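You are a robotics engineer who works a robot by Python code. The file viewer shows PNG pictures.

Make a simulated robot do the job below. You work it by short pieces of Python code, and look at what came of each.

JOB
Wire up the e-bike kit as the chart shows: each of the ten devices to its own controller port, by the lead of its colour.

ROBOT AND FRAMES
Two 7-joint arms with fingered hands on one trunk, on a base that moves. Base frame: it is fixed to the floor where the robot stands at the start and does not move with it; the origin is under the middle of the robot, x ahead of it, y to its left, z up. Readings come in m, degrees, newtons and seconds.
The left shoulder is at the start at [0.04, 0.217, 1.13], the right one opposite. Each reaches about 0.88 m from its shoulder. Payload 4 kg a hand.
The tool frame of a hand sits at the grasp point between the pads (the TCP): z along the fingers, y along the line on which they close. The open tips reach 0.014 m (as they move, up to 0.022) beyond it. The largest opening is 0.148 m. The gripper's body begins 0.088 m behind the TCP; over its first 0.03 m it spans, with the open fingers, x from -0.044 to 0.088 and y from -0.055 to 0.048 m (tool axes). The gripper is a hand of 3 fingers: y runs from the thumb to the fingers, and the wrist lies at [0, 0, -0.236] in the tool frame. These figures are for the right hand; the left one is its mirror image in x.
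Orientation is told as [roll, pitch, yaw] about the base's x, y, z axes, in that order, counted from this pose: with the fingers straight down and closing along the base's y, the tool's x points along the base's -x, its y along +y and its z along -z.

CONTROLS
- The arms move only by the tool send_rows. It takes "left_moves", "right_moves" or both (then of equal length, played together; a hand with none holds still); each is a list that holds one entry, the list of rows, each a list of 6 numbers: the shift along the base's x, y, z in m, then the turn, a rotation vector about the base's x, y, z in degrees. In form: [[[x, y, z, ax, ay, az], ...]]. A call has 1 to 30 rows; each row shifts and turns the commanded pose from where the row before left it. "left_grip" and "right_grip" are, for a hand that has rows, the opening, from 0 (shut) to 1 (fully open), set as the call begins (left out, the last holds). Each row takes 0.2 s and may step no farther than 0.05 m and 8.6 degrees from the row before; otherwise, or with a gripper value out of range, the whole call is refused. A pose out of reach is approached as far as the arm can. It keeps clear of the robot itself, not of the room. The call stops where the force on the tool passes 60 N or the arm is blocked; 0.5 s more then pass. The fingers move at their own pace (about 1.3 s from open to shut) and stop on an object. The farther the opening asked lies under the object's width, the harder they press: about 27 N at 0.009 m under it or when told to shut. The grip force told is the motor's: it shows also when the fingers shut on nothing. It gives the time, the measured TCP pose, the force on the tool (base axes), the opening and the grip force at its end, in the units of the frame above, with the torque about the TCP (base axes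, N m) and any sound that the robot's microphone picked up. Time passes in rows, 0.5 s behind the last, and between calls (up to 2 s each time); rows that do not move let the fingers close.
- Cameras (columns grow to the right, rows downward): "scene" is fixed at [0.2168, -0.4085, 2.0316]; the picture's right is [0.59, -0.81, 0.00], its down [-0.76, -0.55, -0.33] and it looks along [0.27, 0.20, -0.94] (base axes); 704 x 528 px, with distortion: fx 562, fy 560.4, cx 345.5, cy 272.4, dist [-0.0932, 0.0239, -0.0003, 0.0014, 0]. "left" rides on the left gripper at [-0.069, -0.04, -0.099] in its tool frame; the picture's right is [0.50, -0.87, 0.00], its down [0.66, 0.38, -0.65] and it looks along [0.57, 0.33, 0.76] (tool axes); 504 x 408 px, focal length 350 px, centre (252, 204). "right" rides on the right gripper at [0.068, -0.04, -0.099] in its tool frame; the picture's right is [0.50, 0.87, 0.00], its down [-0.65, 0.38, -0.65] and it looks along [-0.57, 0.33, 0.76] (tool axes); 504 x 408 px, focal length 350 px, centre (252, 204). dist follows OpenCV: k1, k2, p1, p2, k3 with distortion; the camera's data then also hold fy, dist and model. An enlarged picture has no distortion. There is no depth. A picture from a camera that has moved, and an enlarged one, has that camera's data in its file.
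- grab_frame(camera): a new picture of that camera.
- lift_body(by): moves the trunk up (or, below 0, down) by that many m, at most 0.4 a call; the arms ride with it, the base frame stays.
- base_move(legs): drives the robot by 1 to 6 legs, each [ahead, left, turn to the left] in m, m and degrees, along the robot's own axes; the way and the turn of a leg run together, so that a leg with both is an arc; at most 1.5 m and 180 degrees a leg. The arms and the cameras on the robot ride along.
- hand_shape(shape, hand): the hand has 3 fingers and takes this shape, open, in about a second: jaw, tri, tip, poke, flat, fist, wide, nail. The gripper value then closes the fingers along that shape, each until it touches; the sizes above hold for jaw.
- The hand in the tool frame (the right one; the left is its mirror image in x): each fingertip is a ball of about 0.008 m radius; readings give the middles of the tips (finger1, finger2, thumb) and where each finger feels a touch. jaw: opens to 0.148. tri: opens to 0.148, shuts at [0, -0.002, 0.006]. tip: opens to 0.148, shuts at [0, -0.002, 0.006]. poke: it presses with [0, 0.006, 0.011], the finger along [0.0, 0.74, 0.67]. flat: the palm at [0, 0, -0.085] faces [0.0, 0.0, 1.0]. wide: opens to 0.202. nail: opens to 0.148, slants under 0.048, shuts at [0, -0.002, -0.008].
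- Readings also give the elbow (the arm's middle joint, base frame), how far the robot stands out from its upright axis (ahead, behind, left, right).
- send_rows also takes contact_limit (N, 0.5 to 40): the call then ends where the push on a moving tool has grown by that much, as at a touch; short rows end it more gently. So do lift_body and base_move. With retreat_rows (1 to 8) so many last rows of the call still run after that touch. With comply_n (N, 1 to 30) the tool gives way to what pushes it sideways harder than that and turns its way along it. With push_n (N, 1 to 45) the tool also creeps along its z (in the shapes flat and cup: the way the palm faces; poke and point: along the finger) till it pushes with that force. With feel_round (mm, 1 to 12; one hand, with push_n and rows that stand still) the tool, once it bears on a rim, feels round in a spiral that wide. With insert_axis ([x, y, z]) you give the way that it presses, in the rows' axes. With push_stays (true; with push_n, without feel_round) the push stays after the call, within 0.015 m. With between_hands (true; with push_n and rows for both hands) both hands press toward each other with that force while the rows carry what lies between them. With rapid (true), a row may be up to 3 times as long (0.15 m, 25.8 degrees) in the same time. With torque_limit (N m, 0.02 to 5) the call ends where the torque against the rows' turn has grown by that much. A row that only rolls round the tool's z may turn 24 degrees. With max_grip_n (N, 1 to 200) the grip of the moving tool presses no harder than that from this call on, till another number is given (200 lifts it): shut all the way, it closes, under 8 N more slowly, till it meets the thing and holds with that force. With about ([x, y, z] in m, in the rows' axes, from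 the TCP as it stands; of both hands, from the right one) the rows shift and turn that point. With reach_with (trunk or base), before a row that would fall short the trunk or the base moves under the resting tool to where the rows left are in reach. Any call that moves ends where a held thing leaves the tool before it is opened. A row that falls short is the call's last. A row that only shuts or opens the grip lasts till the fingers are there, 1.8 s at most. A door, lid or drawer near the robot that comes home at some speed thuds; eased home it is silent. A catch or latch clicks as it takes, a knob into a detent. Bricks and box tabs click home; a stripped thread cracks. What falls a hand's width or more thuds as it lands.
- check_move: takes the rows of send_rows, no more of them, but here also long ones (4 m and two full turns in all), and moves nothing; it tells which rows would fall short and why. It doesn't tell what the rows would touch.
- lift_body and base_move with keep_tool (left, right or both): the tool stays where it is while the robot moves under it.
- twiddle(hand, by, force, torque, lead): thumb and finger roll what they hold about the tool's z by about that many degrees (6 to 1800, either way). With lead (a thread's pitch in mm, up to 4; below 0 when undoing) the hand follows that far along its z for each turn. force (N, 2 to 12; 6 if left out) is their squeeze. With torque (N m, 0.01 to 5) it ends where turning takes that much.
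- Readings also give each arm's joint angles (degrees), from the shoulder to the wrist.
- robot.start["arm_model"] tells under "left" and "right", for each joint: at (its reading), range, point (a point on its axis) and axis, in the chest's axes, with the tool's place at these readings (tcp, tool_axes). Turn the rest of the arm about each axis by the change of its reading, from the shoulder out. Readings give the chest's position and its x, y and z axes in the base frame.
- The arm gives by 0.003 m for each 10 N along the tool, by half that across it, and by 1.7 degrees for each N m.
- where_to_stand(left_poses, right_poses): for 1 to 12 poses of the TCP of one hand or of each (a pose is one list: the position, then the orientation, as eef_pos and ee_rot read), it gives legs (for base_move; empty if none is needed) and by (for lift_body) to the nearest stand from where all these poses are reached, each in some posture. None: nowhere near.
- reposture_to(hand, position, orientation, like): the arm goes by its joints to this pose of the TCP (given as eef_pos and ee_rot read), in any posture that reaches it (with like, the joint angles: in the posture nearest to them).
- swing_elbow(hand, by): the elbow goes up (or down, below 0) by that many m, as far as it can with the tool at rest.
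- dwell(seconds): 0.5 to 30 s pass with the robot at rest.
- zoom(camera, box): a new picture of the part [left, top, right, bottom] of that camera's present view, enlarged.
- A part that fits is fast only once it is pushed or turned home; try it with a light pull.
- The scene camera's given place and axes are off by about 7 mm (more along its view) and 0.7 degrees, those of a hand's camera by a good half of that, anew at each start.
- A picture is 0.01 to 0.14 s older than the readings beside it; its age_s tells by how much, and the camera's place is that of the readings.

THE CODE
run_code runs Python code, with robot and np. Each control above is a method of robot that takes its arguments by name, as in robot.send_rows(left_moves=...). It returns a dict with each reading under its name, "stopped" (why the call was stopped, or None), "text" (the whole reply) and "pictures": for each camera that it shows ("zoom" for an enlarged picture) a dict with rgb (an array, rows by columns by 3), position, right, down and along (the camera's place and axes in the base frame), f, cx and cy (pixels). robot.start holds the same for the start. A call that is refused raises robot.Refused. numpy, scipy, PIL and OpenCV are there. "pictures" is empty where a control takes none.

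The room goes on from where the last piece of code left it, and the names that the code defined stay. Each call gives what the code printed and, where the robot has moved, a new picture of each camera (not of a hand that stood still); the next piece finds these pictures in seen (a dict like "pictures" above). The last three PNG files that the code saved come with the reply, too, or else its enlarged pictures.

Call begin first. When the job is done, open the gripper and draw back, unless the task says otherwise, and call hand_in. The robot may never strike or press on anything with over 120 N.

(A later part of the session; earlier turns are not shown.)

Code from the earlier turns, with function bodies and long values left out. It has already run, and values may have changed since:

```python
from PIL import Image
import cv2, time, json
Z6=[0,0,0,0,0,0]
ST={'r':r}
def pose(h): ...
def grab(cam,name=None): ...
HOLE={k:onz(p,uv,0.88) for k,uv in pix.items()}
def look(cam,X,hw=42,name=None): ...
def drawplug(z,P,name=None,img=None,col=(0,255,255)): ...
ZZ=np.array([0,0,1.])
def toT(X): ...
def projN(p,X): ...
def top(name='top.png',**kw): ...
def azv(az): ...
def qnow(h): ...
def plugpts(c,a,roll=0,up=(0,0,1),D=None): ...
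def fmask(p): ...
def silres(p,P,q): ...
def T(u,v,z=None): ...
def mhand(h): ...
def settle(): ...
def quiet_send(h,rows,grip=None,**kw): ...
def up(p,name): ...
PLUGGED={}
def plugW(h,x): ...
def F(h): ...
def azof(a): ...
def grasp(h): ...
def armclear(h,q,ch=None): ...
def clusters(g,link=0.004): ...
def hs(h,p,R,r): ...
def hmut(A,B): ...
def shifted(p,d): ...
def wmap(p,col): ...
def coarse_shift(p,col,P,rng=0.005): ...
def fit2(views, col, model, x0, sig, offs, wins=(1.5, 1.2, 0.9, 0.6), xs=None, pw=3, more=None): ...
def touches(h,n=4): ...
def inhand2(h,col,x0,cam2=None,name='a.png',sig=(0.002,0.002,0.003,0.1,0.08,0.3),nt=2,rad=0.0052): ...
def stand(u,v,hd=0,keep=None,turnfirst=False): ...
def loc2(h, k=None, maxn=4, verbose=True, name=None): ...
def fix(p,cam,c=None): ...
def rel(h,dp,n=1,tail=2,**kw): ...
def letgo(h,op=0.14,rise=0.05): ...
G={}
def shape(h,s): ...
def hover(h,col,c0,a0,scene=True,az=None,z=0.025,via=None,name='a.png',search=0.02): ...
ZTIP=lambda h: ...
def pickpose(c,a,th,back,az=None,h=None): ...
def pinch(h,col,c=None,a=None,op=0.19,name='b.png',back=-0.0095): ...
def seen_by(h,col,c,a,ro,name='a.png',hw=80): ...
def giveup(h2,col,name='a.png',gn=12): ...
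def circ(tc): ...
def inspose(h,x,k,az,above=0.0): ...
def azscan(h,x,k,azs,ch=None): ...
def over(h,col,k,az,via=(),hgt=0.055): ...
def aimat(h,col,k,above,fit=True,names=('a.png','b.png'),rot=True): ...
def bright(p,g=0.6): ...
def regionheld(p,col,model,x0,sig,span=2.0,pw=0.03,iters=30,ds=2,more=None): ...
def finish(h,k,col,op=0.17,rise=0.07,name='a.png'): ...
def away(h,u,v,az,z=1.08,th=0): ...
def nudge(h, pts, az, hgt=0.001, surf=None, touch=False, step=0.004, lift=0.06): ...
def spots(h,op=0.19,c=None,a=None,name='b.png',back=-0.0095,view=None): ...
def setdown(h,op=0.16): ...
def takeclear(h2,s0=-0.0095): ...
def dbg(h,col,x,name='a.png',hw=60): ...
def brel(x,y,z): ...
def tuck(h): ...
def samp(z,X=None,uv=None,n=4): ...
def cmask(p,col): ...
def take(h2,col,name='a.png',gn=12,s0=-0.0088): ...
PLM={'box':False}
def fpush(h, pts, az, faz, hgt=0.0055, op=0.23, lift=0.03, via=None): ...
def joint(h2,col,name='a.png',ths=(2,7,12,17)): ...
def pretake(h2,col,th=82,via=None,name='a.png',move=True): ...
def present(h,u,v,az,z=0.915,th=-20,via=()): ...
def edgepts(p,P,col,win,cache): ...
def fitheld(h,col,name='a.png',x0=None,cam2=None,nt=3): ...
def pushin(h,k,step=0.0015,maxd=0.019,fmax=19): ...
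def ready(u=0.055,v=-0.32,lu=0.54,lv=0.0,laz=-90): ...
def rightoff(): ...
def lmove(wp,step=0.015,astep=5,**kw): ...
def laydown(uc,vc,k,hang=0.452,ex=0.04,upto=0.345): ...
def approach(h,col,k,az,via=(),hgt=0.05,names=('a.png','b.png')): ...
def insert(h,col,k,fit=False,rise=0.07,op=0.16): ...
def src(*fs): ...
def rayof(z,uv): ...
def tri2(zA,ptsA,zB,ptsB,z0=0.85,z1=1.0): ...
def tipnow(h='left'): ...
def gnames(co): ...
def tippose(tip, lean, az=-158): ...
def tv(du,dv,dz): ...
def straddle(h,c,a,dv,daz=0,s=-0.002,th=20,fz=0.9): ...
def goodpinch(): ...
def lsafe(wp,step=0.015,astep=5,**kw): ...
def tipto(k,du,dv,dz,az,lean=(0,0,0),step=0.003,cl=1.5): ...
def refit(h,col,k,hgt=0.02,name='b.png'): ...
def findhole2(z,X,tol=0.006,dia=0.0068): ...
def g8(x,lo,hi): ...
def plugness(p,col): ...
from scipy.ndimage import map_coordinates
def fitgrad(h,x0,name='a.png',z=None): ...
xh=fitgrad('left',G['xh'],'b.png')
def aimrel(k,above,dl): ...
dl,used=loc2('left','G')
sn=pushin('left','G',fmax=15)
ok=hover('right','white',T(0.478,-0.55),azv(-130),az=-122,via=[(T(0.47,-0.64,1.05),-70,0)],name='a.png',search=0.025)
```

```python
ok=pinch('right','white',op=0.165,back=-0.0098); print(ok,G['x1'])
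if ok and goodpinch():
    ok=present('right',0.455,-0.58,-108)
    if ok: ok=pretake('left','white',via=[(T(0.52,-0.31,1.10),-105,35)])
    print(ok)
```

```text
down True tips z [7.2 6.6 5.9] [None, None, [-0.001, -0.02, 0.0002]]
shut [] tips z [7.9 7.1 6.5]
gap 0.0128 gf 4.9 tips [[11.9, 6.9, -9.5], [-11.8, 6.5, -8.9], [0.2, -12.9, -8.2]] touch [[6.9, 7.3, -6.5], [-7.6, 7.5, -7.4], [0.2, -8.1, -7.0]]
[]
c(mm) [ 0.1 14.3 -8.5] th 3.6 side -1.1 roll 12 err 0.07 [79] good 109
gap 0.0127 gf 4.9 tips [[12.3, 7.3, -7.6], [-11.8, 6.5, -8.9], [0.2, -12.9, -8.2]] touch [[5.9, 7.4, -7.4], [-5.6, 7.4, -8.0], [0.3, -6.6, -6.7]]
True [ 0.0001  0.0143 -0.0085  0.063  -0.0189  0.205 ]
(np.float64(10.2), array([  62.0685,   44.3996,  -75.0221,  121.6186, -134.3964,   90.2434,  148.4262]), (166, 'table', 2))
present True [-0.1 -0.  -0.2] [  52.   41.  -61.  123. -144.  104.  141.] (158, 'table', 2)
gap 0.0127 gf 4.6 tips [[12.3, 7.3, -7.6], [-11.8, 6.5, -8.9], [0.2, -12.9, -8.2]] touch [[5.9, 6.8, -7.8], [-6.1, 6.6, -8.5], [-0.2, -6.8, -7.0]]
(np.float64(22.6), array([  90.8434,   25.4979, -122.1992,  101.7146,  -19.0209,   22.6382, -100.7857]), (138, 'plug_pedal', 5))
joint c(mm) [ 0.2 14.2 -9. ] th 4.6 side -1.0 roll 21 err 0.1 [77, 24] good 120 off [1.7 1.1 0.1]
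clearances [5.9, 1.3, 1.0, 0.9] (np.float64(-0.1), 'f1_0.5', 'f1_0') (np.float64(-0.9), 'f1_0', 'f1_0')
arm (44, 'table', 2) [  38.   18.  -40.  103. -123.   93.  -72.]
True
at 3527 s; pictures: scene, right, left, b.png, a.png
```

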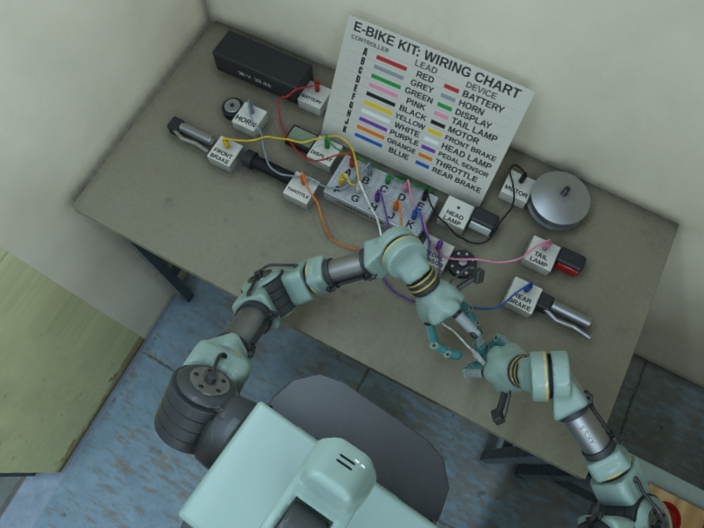

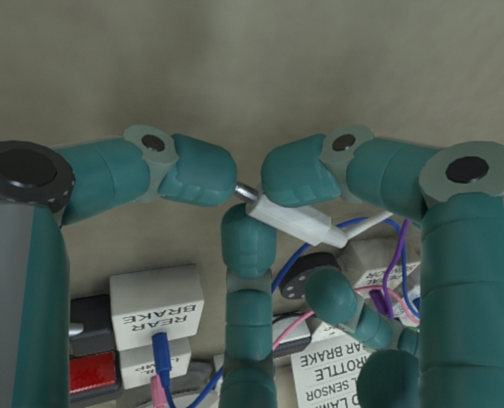

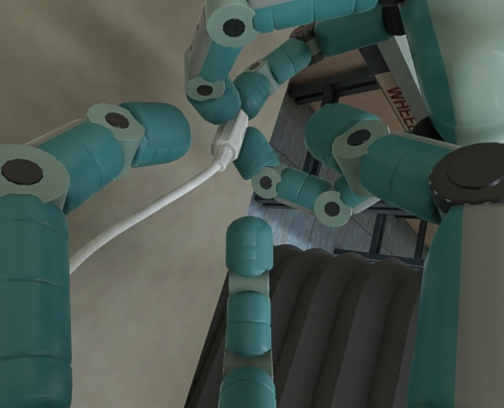

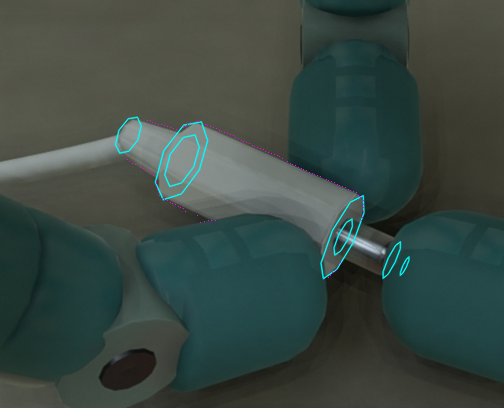

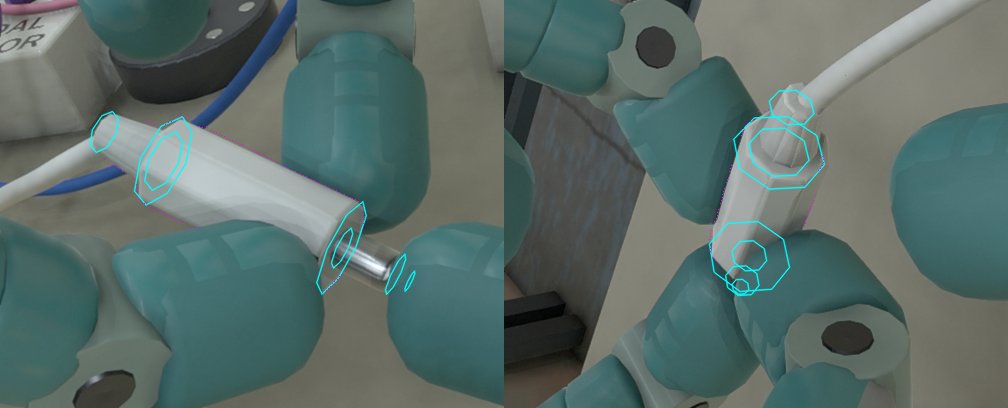

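```python
if '_edgepts1' not in globals(): _edgepts1=edgepts
def edgepts(p,P,col,win,cache):
    if col!='white' or p['rgb'].shape[1]!=504 or not PLM.get('grad'): return _edgepts1(p,P,col,win,cache)
    if 'lim' not in cache:
        cache['lim']=np.log(cv2.GaussianBlur(p['rgb'].astype(np.float32),(0,0),1.0)+6); cache['fm']=cv2.dilate(fmask(p),np.ones((3,3),np.uint8))
    im,fm=cache['lim'],cache['fm']; Q=[]; win=max(win,4); t=np.arange(-win-2,win+2.1,0.5); e1=projN(p,P['boot1'].mean(0))[0]-projN(p,P['boot0'].mean(0))[0]; e1=e1/np.linalg.norm(e1)
    for keys in (('front','back'),('boot0','boot1')):
        uv=projN(p,np.vstack([P[k] for k in keys]))[0].astype(np.float32); hull=cv2.convexHull(uv)[:,0]; ce=hull.mean(0)
        for a_,b_ in zip(hull,np.roll(hull,-1,0)):
            L=np.linalg.norm(b_-a_); n=np.array([b_[1]-a_[1],a_[0]-b_[0]])/max(L,1e-6); n*=np.sign(n@(a_-ce)); tg=np.array([-n[1],n[0]])
            if keys[0]=='boot0' and n@e1>0.6: continue
            for s in np.arange(2,L-1,4.0):
                q=a_+(b_-a_)*s/L; qi=q-n*5
                if silres(p,P,q[None])[0]<0.2 or not(3<qi[0]<500 and 3<qi[1]<404) or fm[int(qi[1]),int(qi[0])]: continue
                pr=0
                for o in (-2,0,2):
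                    pts=q+tg*o+t[:,None]*n-0.5; pr=pr+np.stack([map_coordinates(im[...,c],[pts[:,1],pts[:,0]],order=1,mode='nearest') for c in range(3)],1)/3
                d=pr[4:]-pr[:-4]; lum=d.mean(1); g=np.sqrt(lum**2+4*((d-lum[:,None])**2).sum(1)); tt=t[2:-2]; i=int((g*(1-0.3*(tt/win)**2)).argmax())
                if g[i]>0.03 and 0<i<len(g)-1: Q.append(np.r_[q+n*tt[i],0])
    return np.array(Q).reshape(-1,3)
PLM['grad']=True
t0=np.degrees(G['x1'][3]); joint('left','white','a.png',ths=(t0-3,t0,t0+3)); takeclear('left',-0.0108); print(G['c2'],G['a2'])
```

```text
joint c(mm) [-0.1 14.4 -8.5] th 3.3 side -0.3 roll 28 err 0.07 [125, 88] good 193 off [-0.1  0.1 -1.5]
clearances [8.2, 3.6, 3.1, 2.7] (np.float64(1.7), 'f1_0.5', 'f1_0') (np.float64(1.1), 'f1_0', 'f1_0')
[ 0.5339 -0.5013  0.9273] [-0.1587 -0.9051 -0.3944]
at 3527 s; pictures: scene, a.png
```

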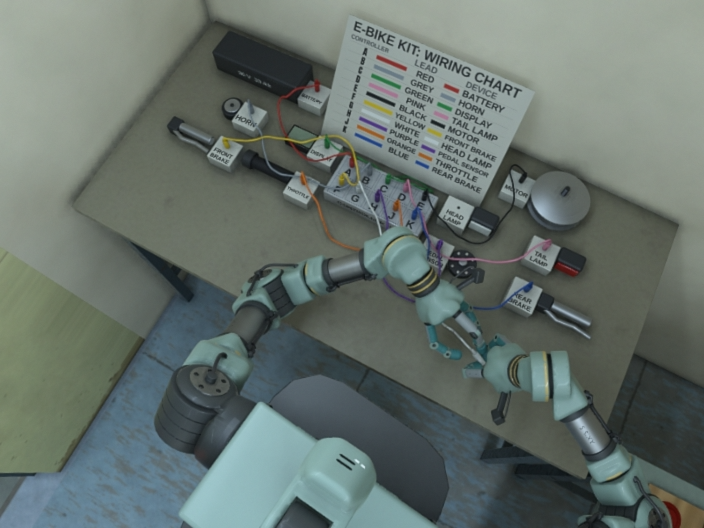

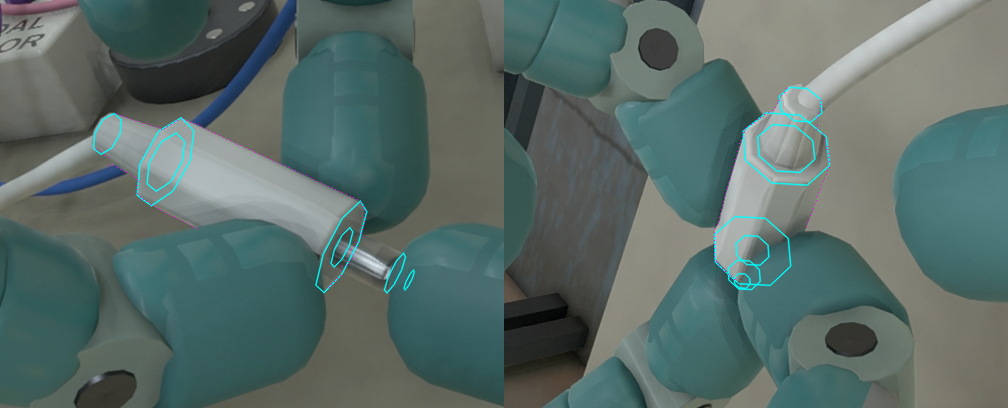

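```python
ok=take('left','white',s0=-0.0103); print(ok)
if ok:
    G['xh']=fitgrad('left',G['xh'],'b.png')
```

```text
gap 0.009 gf 5.0 tips [[-10.5, 6.2, 5.9], [10.7, 6.3, 6.0], [0.1, -12.1, 5.7]] touch [[-4.7, 2.4, 6.1], [6.2, 3.3, 5.0], [-0.2, -6.8, 5.8]]
[-0.   0.3 -0. ] [ 0.6 -0.4  0.1]
gap 0.0092 gf 8.5 tips [[-10.5, 6.2, 5.9], [11.3, 5.9, 5.1], [0.1, -12.1, 5.7]] touch [[-4.8, 3.3, 4.7], [6.3, 2.7, 4.8], [0.1, -6.5, 6.3]]
c(mm) [ 0.9 -1.6 14.6] th 80.4 side 2.2 roll 7 tip [ 1.8 -5.5 37.7] err 0.17 [61] good 42 grip at -9.5
True
c(mm) [ 0.6 -1.6 14.8] th 78.8 side -0.5 roll 45 tip [ 0.4 -6.2 37.9] front pts 13 back pts 27 of 58 grip at -9.5
at 3542 s; pictures: scene, right, left, a.png, b.png
```

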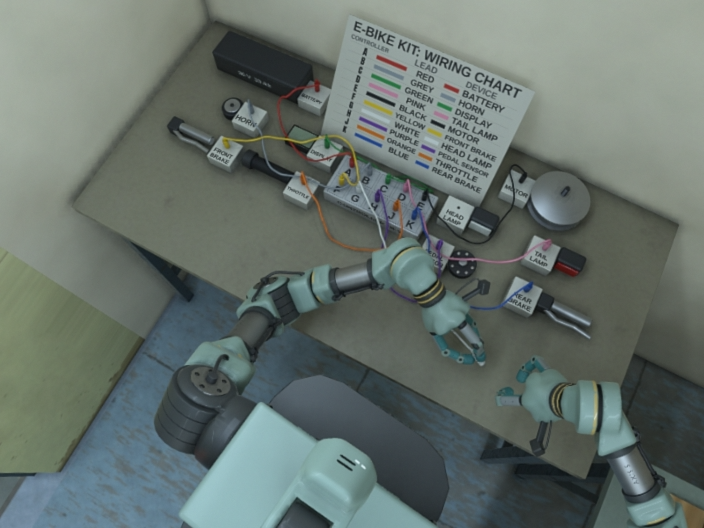

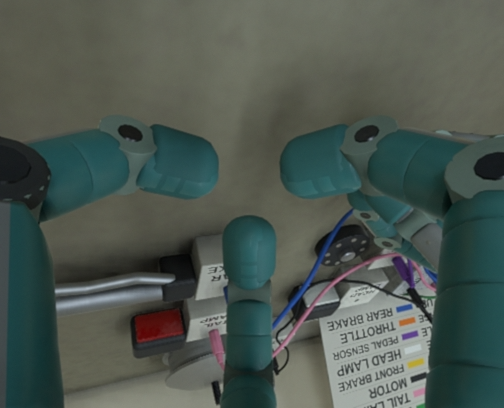

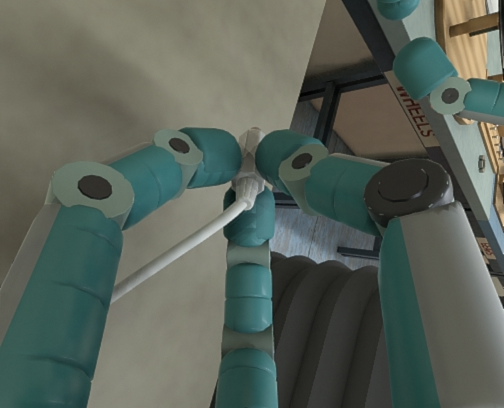

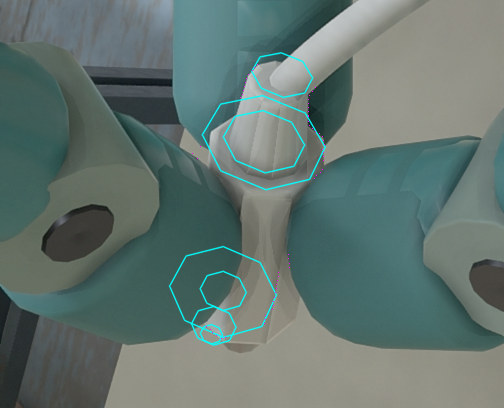

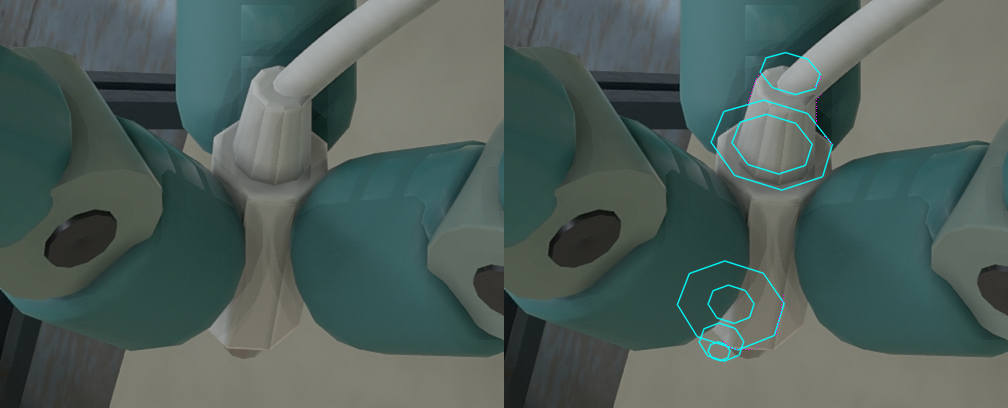

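```python
PLM['grad']=False
XC=np.array([0.0003,-0.0003,0.0163,np.radians(84.5),0,0])
G['xh']=fitgrad('left',XC,'b.png')
ok=rightoff()
if ok: ok=lmove([(T(0.475,-0.54,1.0),-106,42),(T(0.52,-0.47,1.10),-80,5)],contact_limit=2.5)
if ok:
    stand(0.08,-0.50,-42,keep='left')
    azscan('left',G['xh'],'head',range(-90,76,15))
top('top.png')
```

```text
c(mm) [-0.1 -0.4 16.1] th 84.1 side -0.2 roll 27 tip [-0.2 -2.9 39.5] front pts 37 back pts 45 of 99 grip at -10.7
tuck True [ 0.2523 -0.9461  1.3269] (409, 'table', 0)
lmove True sim 34.9 (57, 'table', 2) | F [ 0.2 -0.1 -0.3] [  88.   14.  -69.   98. -139.  134.  -40.] (286, 'plug_G', 2)
base [  0.082  -0.501 -42.   ]
-90 [(16.7, 'head_g', 'th_0')] [(np.float64(0.5), [99.0, 68.0, -119.0, 85.0, -114.0, 89.0, -59.0], (116, 'chart'))]
-75 [(17.1, 'head_g', 'th_0')] [(np.float64(0.4), [100.0, 68.0, -122.0, 83.0, -111.0, 89.0, -46.0], (110, 'chart'))]
-60 [(13.2, 'chart', 'cam')] [(np.float64(0.5), [98.0, 68.0, -118.0, 81.0, -111.0, 90.0, -34.0], (105, 'chart'))]
-45 [(13.6, 'chart', 'cam')] [(np.float64(0.5), [99.0, 67.0, -120.0, 79.0, -108.0, 90.0, -20.0], (100, 'chart'))]
-30 [(19.6, 'chart', 'cam')] [(np.float64(0.5), [100.0, 67.0, -121.0, 78.0, -105.0, 89.0, -7.0], (97, 'chart'))]
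-15 [(22.2, 'head_g', 'f1_0')] [(np.float64(0.4), [100.0, 68.0, -122.0, 78.0, -103.0, 88.0, 7.0], (95, 'chart'))]
0 [(20.6, 'head_g', 'f1_0')] [(np.float64(0.5), [100.0, 68.0, -122.0, 78.0, -101.0, 86.0, 21.0], (94, 'chart'))]
15 [(19.8, 'head_g', 'f1_0')] [(np.float64(0.5), [100.0, 69.0, -122.0, 78.0, -100.0, 85.0, 36.0], (95, 'chart'))]
30 [(19.5, 'head_g', 'f1_0')] [(np.float64(0.5), [99.0, 71.0, -120.0, 79.0, -101.0, 84.0, 52.0], (97, 'chart'))]
45 [(19.9, 'head_g', 'f1_0')] [(np.float64(0.5), [101.0, 72.0, -122.0, 80.0, -100.0, 82.0, 68.0], (101, 'chart'))]
60 [(20.9, 'head_g', 'f1_0')] [(np.float64(0.5), [99.0, 73.0, -118.0, 82.0, -102.0, 81.0, 84.0], (106, 'chart'))]
75 [(22.7, 'head_g', 'f1_0')] [(np.float64(0.5), [100.0, 74.0, -120.0, 84.0, -102.0, 79.0, 101.0], (111, 'chart'))]
at 3566 s; pictures: scene, right, left, b.png, top.png
```

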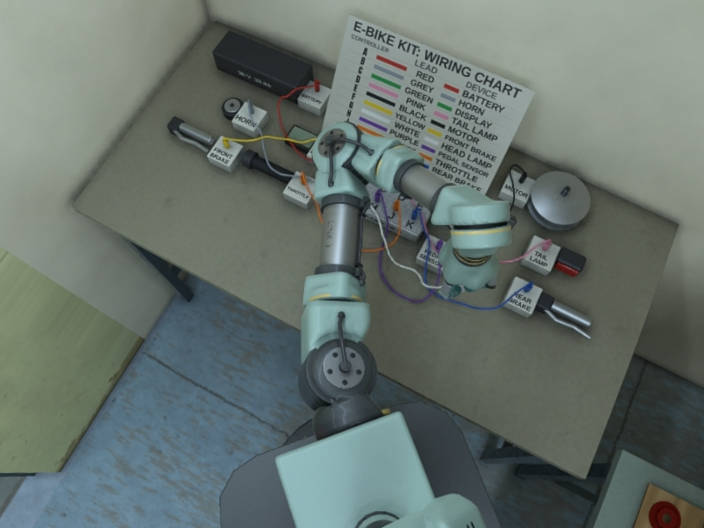

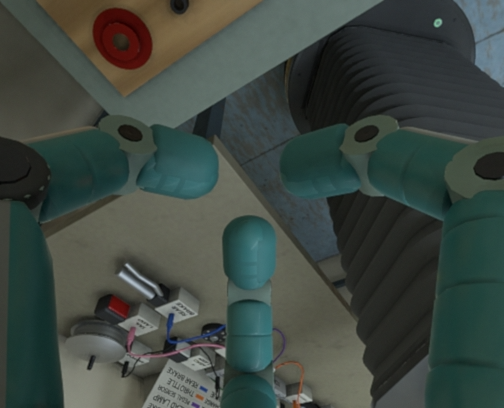

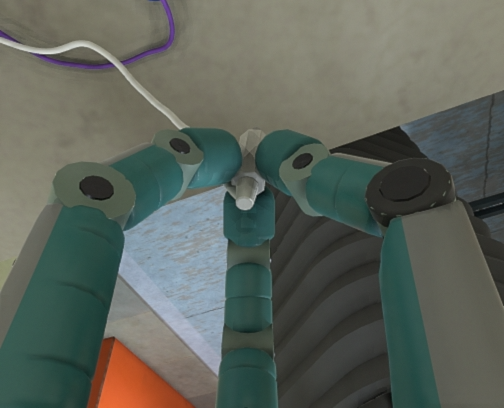

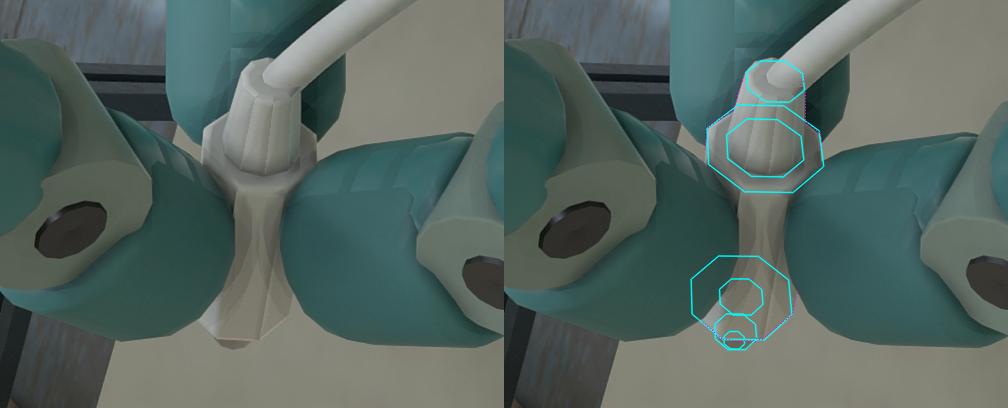

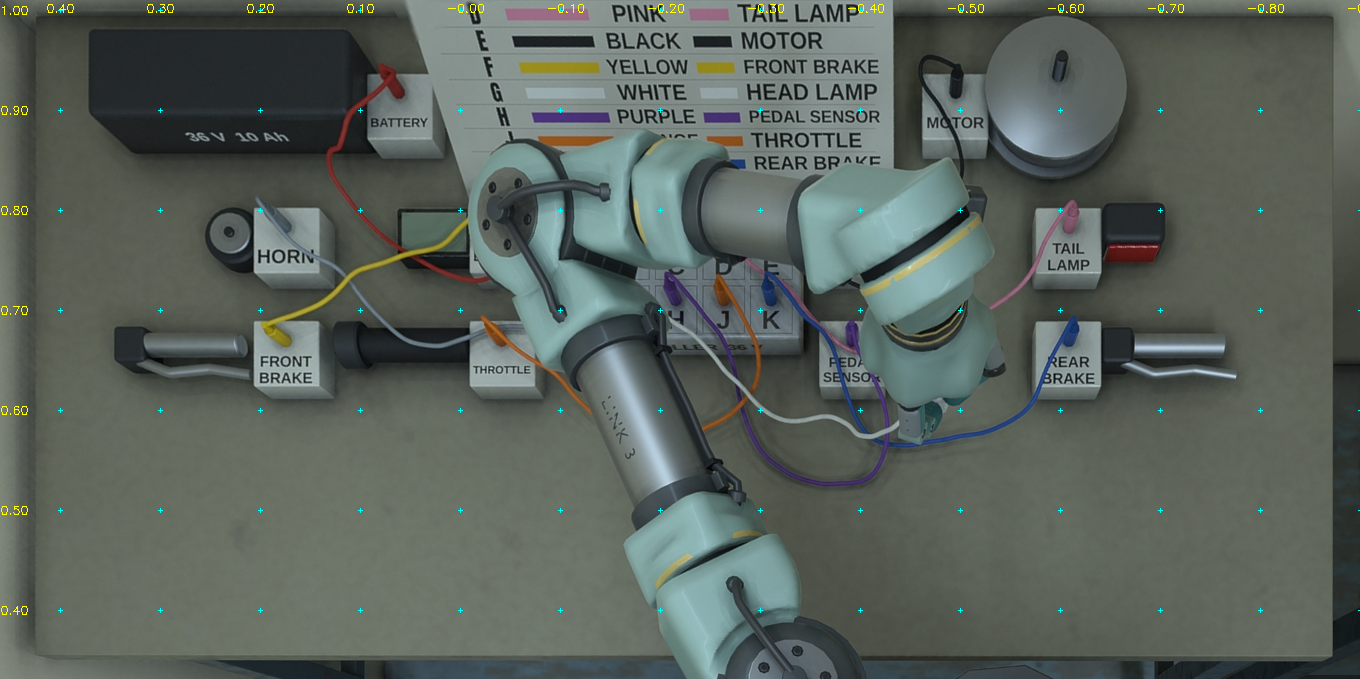

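```python
ok=lmove([(T(0.60,-0.42,1.10),-30,0),(T(0.70,-0.40,1.07),-10,0)],contact_limit=1.5)
if ok: ok=over('left','white','head',-10,hgt=0.05)
if ok: ok=aimat('left','white','head',0.02,fit=False,names=(None,None))
print(ok,F('left').round(1))
xh=fitgrad('left',G['xh'],'b.png'); look('scene',HOLE['head'],58,'a.png'); up(look('left',HOLE['head'],120),'c.png')
```

```text
lmove True sim 6.6 (234, 'plug_G', 2) | F [ 0.2 -0.4 -0.2] [  72.   77.  -54.  104. -144.  140.    3.] (228, 'plug_G', 2)
(np.float64(22.4), array([  90.5983,   71.3997,  -95.3227,   79.6583, -120.2948,  109.2094,    4.6816]), (124, 'chart', 5))
arm (130, 'chart', 5) [  63.   70.  -56.   81. -141.  127.   -5.]
loc [-0.9 -1.2  0.1] [('head', [-0.9, -1.3], 6.7, 60)]
tip-hole [-1.9 -1.9 51.3] lean [ 0.2 -0.3]
True [ 0.1 -0.2 -0.5]
c(mm) [-0.3 -0.6 14.6] th 83.4 side -1.0 roll 30 tip [-0.7 -3.3 37.9] front pts 39 back pts 25 of 79 grip at -9.0
at 3582 s; pictures: scene, left, b.png, a.png, c.png
```

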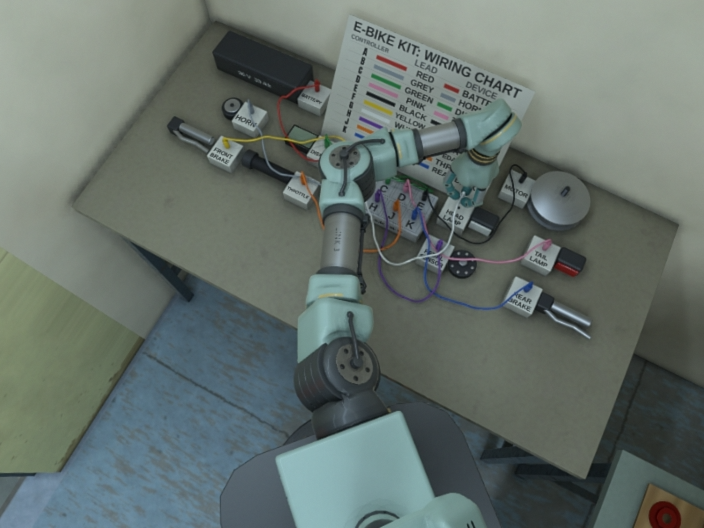

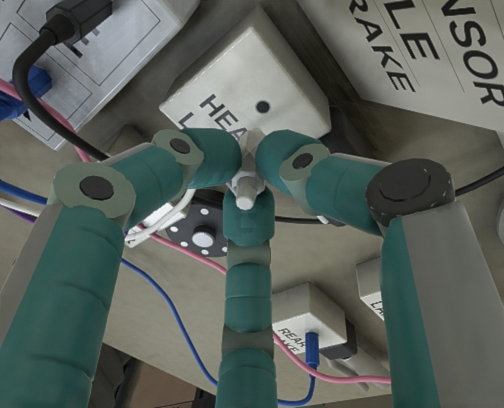

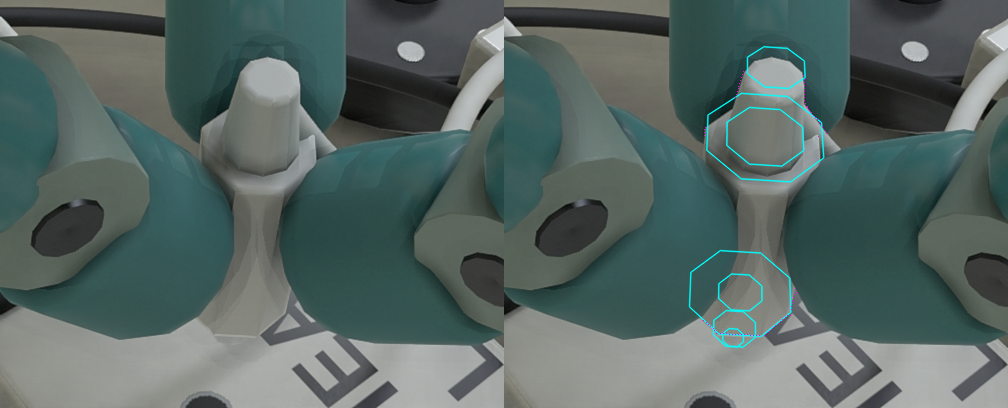

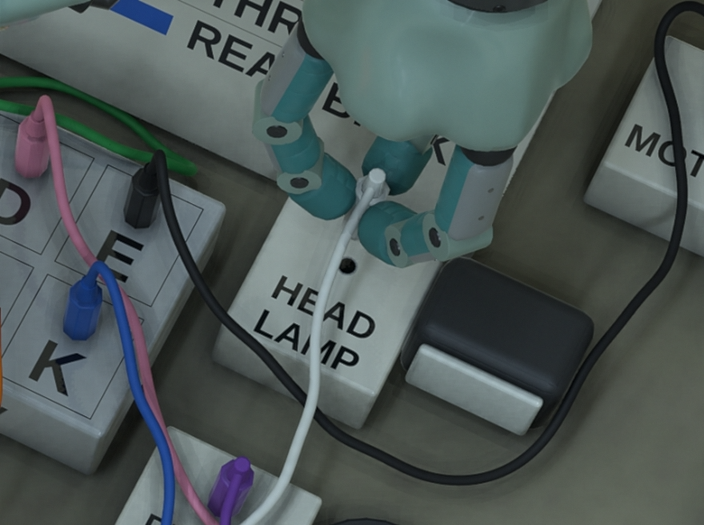

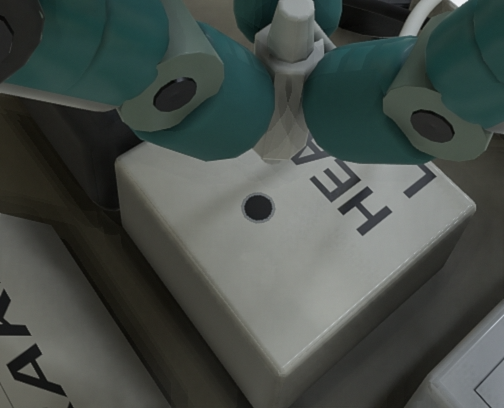

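```python
m_=mhand('left'); z=look('left',m_(G['xh'])[0]-m_(G['xh'])[1]*0.004,72); b_=bright(z,0.8)
Image.fromarray(np.ascontiguousarray(np.hstack([b_['rgb'][::-1,::-1],drawplug(b_,plugpts(*m_(G['xh'])))[::-1,::-1]]))).save('b.png')
ok=aimat('left','white','head',0.003,fit=False,names=(None,None)); print(ok,F('left').round(1))
up(look('left',HOLE['head']+ZZ*0.004,70),'c.png'); look('scene',HOLE['head'],40,'a.png')
```

```text
loc [ 0.5 -1.6  0. ] [('head', [0.5, -1.6], 6.6, 60)]
tip-hole [-0.8  1.2 20.6] lean [-0.1  0.2]
True [ 0.1 -0.1  0.1]
at 3585 s; pictures: scene, left, b.png, c.png, a.png
```

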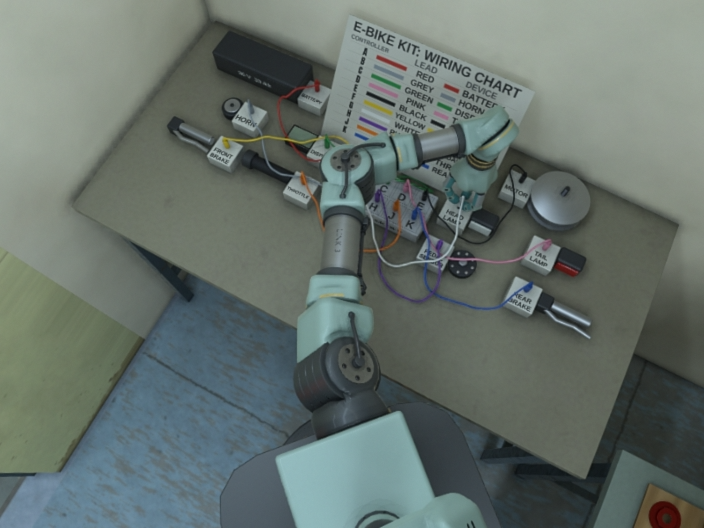

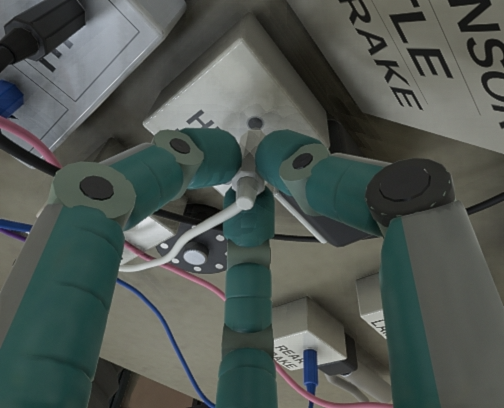

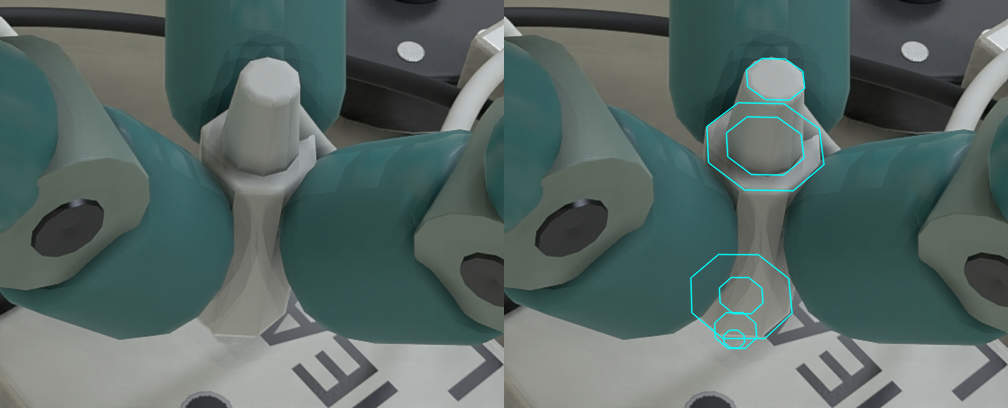

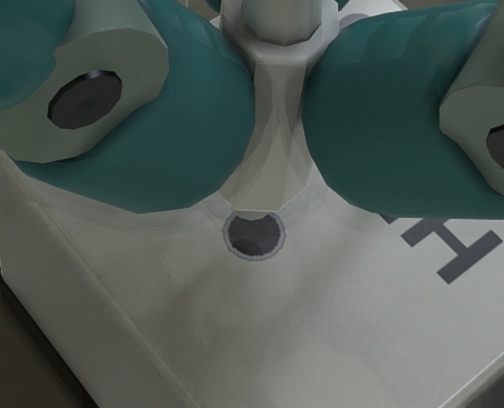

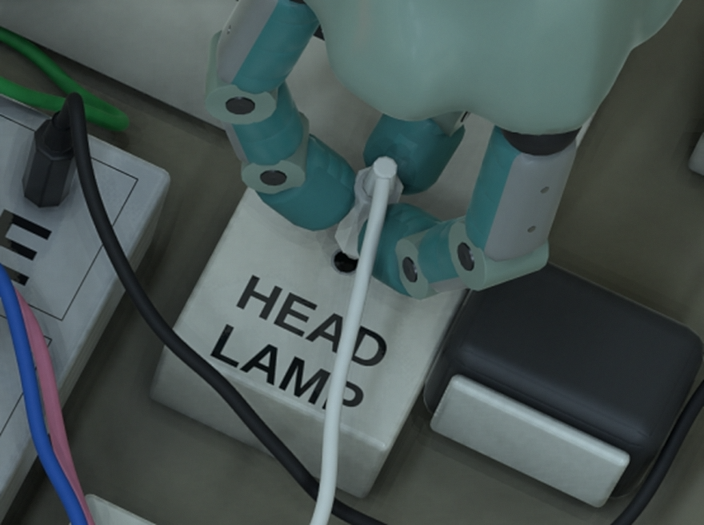

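```python
G['above']=0.003; sn=pushin('left','head',fmax=15.5)
if sn: print(finish('left','head','white',op=0.16,rise=0.07))
else: grasp('left'); print(F('left')); look('scene',HOLE['head'],45,'a.png'); up(look('left',HOLE['head']+ZZ*0.01,100),'c.png')
```

```text
1.5:-0.3(-0.3,0.0) 0.0:0.0(0.2,0.1) -1.5:-0.3(0.3,0.2) -3.0:-0.2(0.1,-0.0) -4.0:1.8(-0.0,0.6) -5.3:2.2(0.0,0.4) -6.5:3.2(-0.3,0.3) -7.4:5.4(0.2,0.1) -8.5:6.6(0.4,0.6) -9.7:7.7(-0.3,0.9) -10.7:9.4(0.4,0.5) -11.5:11.7(0.6,0.7) -13.6:9.7(0.3,0.9) SNAP
pull -3.2 N after 5 mm []
let go None [] [ 0.7  0.3 -0.3]
True
at 3605 s; pictures: scene, left, a.png
```

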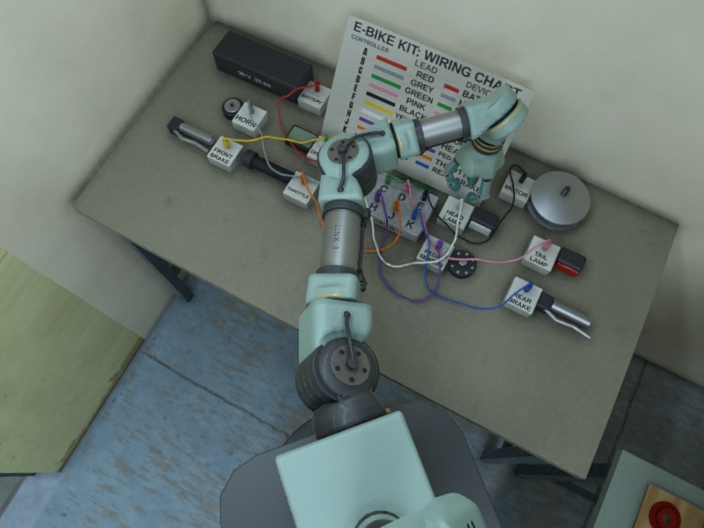

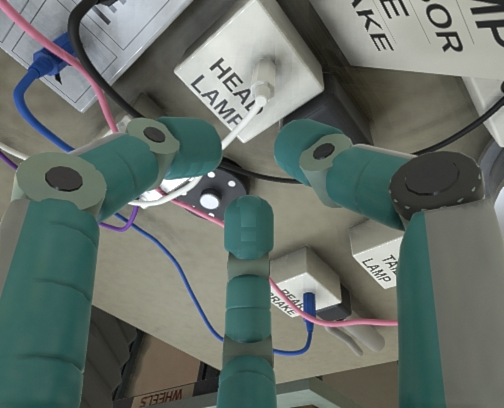

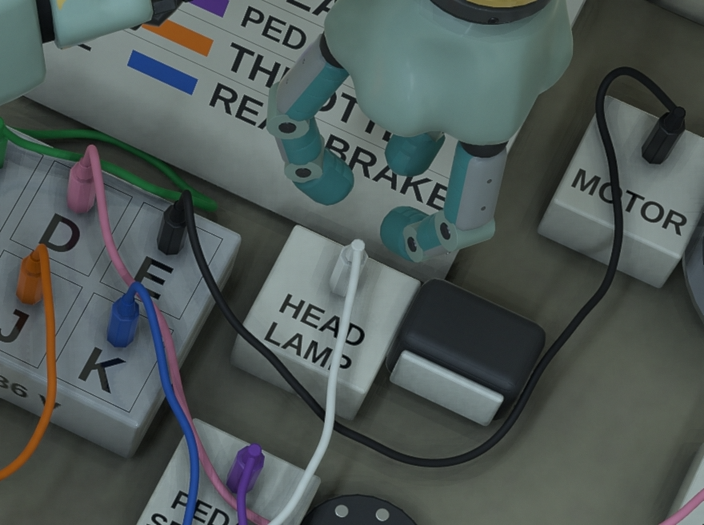

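```python
ok=away('left',0.56,-0.36,-40,z=1.14); print(ok)
if ok:
    stand(0.03,-0.36,0,keep='left')
    ok=away('left',0.44,0.02,-70,z=1.18); print(ok,armclear('left',qnow('left')))
top('top.png'); print(PLUGGED,len(PLUGGED))
look('scene',T(0.90,-0.22,1.0),112,'a.png'); look('scene',T(0.70,-0.23,0.89),80,'b.png')
```

```text
True
base [ 0.03  -0.354 -1.5  ]
True (169, 'lwall', 2)
{'A': 'red', 'battery': 'red', 'display': 'green', 'C': 'green', 'horn': 'grey', 'B': 'grey', 'D': 'pink', 'tail': 'pink', 'E': 'black', 'motor': 'black', 'K': 'blue', 'rear': 'blue', 'F': 'yellow', 'front': 'yellow', 'H': 'purple', 'throttle': 'orange', 'J': 'orange', 'pedal': 'purple', 'G': 'white', 'head': 'white'} 20
at 3622 s; pictures: scene, right, left, top.png, a.png, b.png
```

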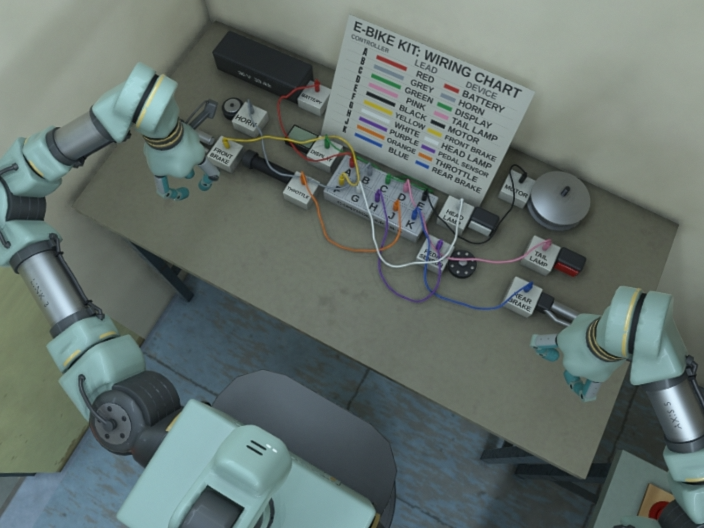

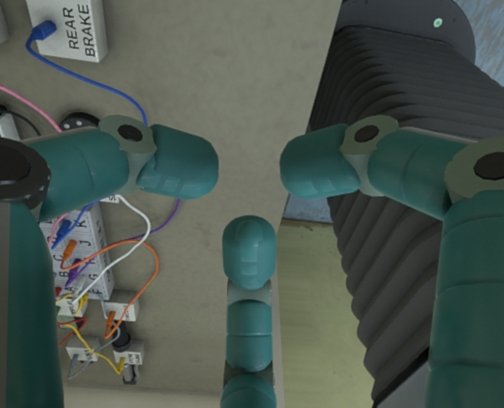

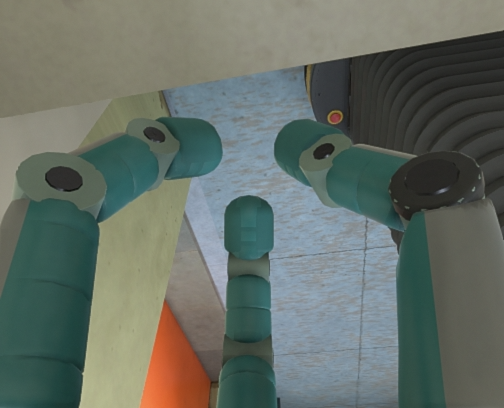

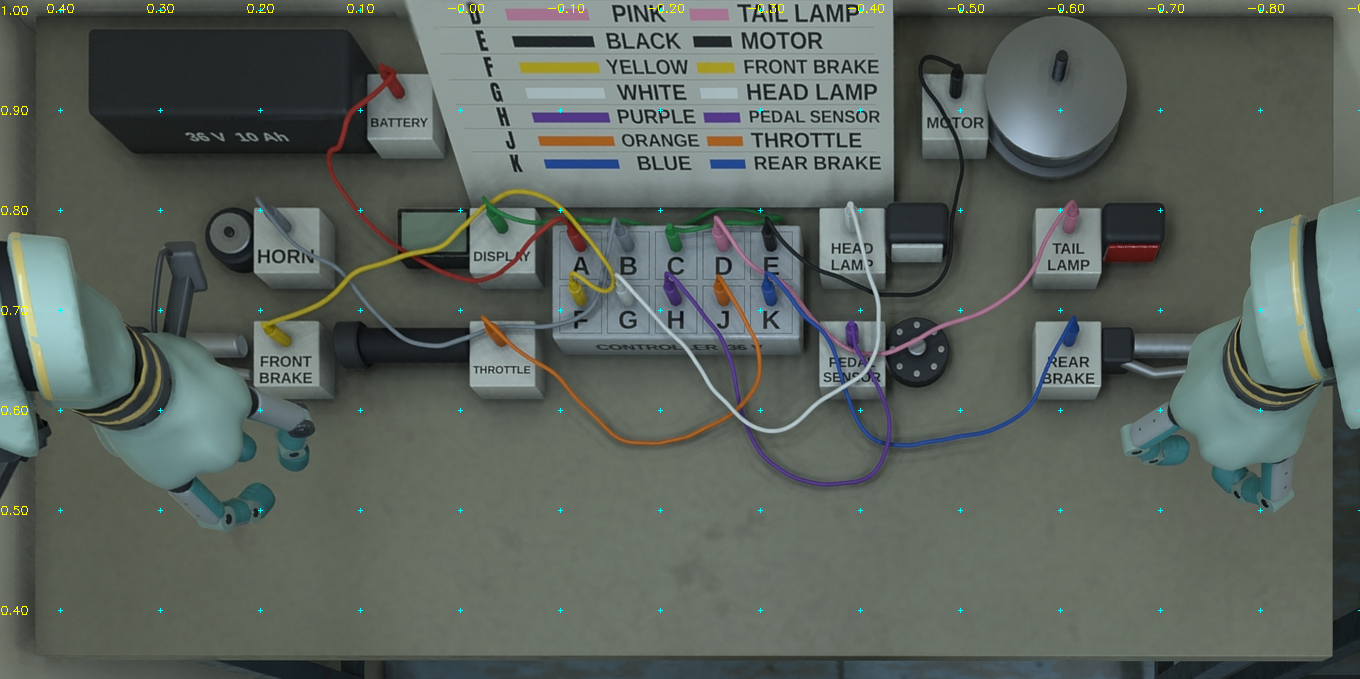

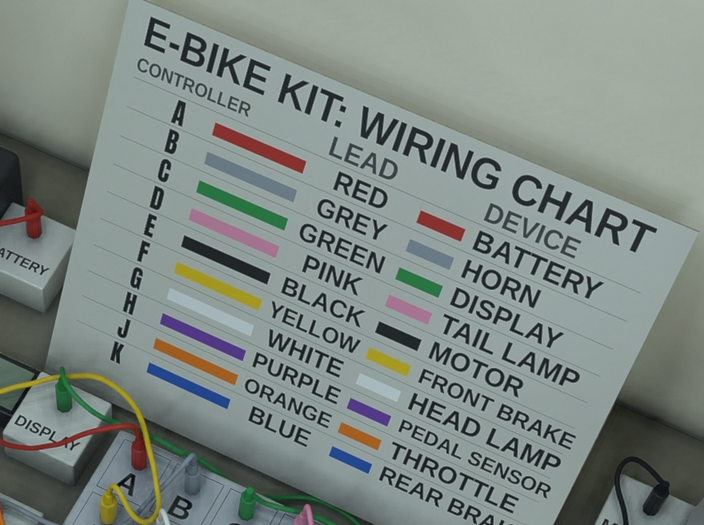

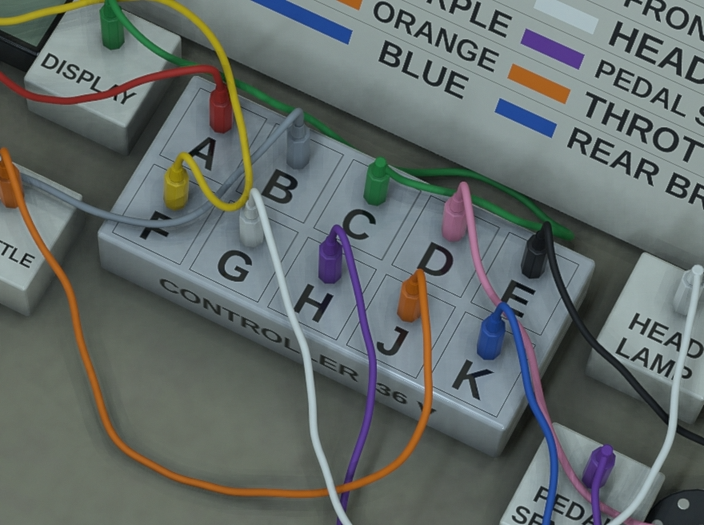

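```python
tiles=[]
for col in ['red','grey','green','pink','black','yellow','white','purple','orange','blue']:
    for k in sorted([k_ for k_,c_ in PLUGGED.items() if c_==col],key=len):
        c=HOLE[k]+ZZ*0.0138; z=look('scene',c,58); P=plugpts(c,-ZZ,0,up=(1,0,0)); im=bright(z,0.75)['rgb']; q=projN(z,c[None])[0][0]
        x0_,y0_=int(q[0])-45,int(q[1])-55; t_=cv2.resize(im[y0_:y0_+100,x0_:x0_+90],None,fx=2.6,fy=2.6,interpolation=cv2.INTER_CUBIC).copy()
        for key in ('front','back'):
            for u_ in projN(z,P[key])[0]: cv2.circle(t_,(int((u_[0]-x0_)*2.6),int((u_[1]-y0_)*2.6)),1,(0,255,255),-1)
        cv2.putText(t_,k,(4,18),cv2.FONT_HERSHEY_SIMPLEX,0.6,(255,0,255),2); tiles.append(t_)
Image.fromarray(np.vstack([np.hstack(tiles[i:i+5]) for i in range(0,20,5)])).save('a.png')
s0=robot.start['pictures']['scene']['rgb']; s1=grab('scene')['rgb']
df=np.abs(cv2.GaussianBlur(s0.astype(np.float32),(0,0),1)-cv2.GaussianBlur(s1.astype(np.float32),(0,0),1)).max(2)
Image.fromarray(np.hstack([s0,np.dstack([np.clip(df*4,0,255).astype(np.uint8)]*3)])).save('b.png')
```

```text
at 3622 s; pictures: a.png, b.png
```

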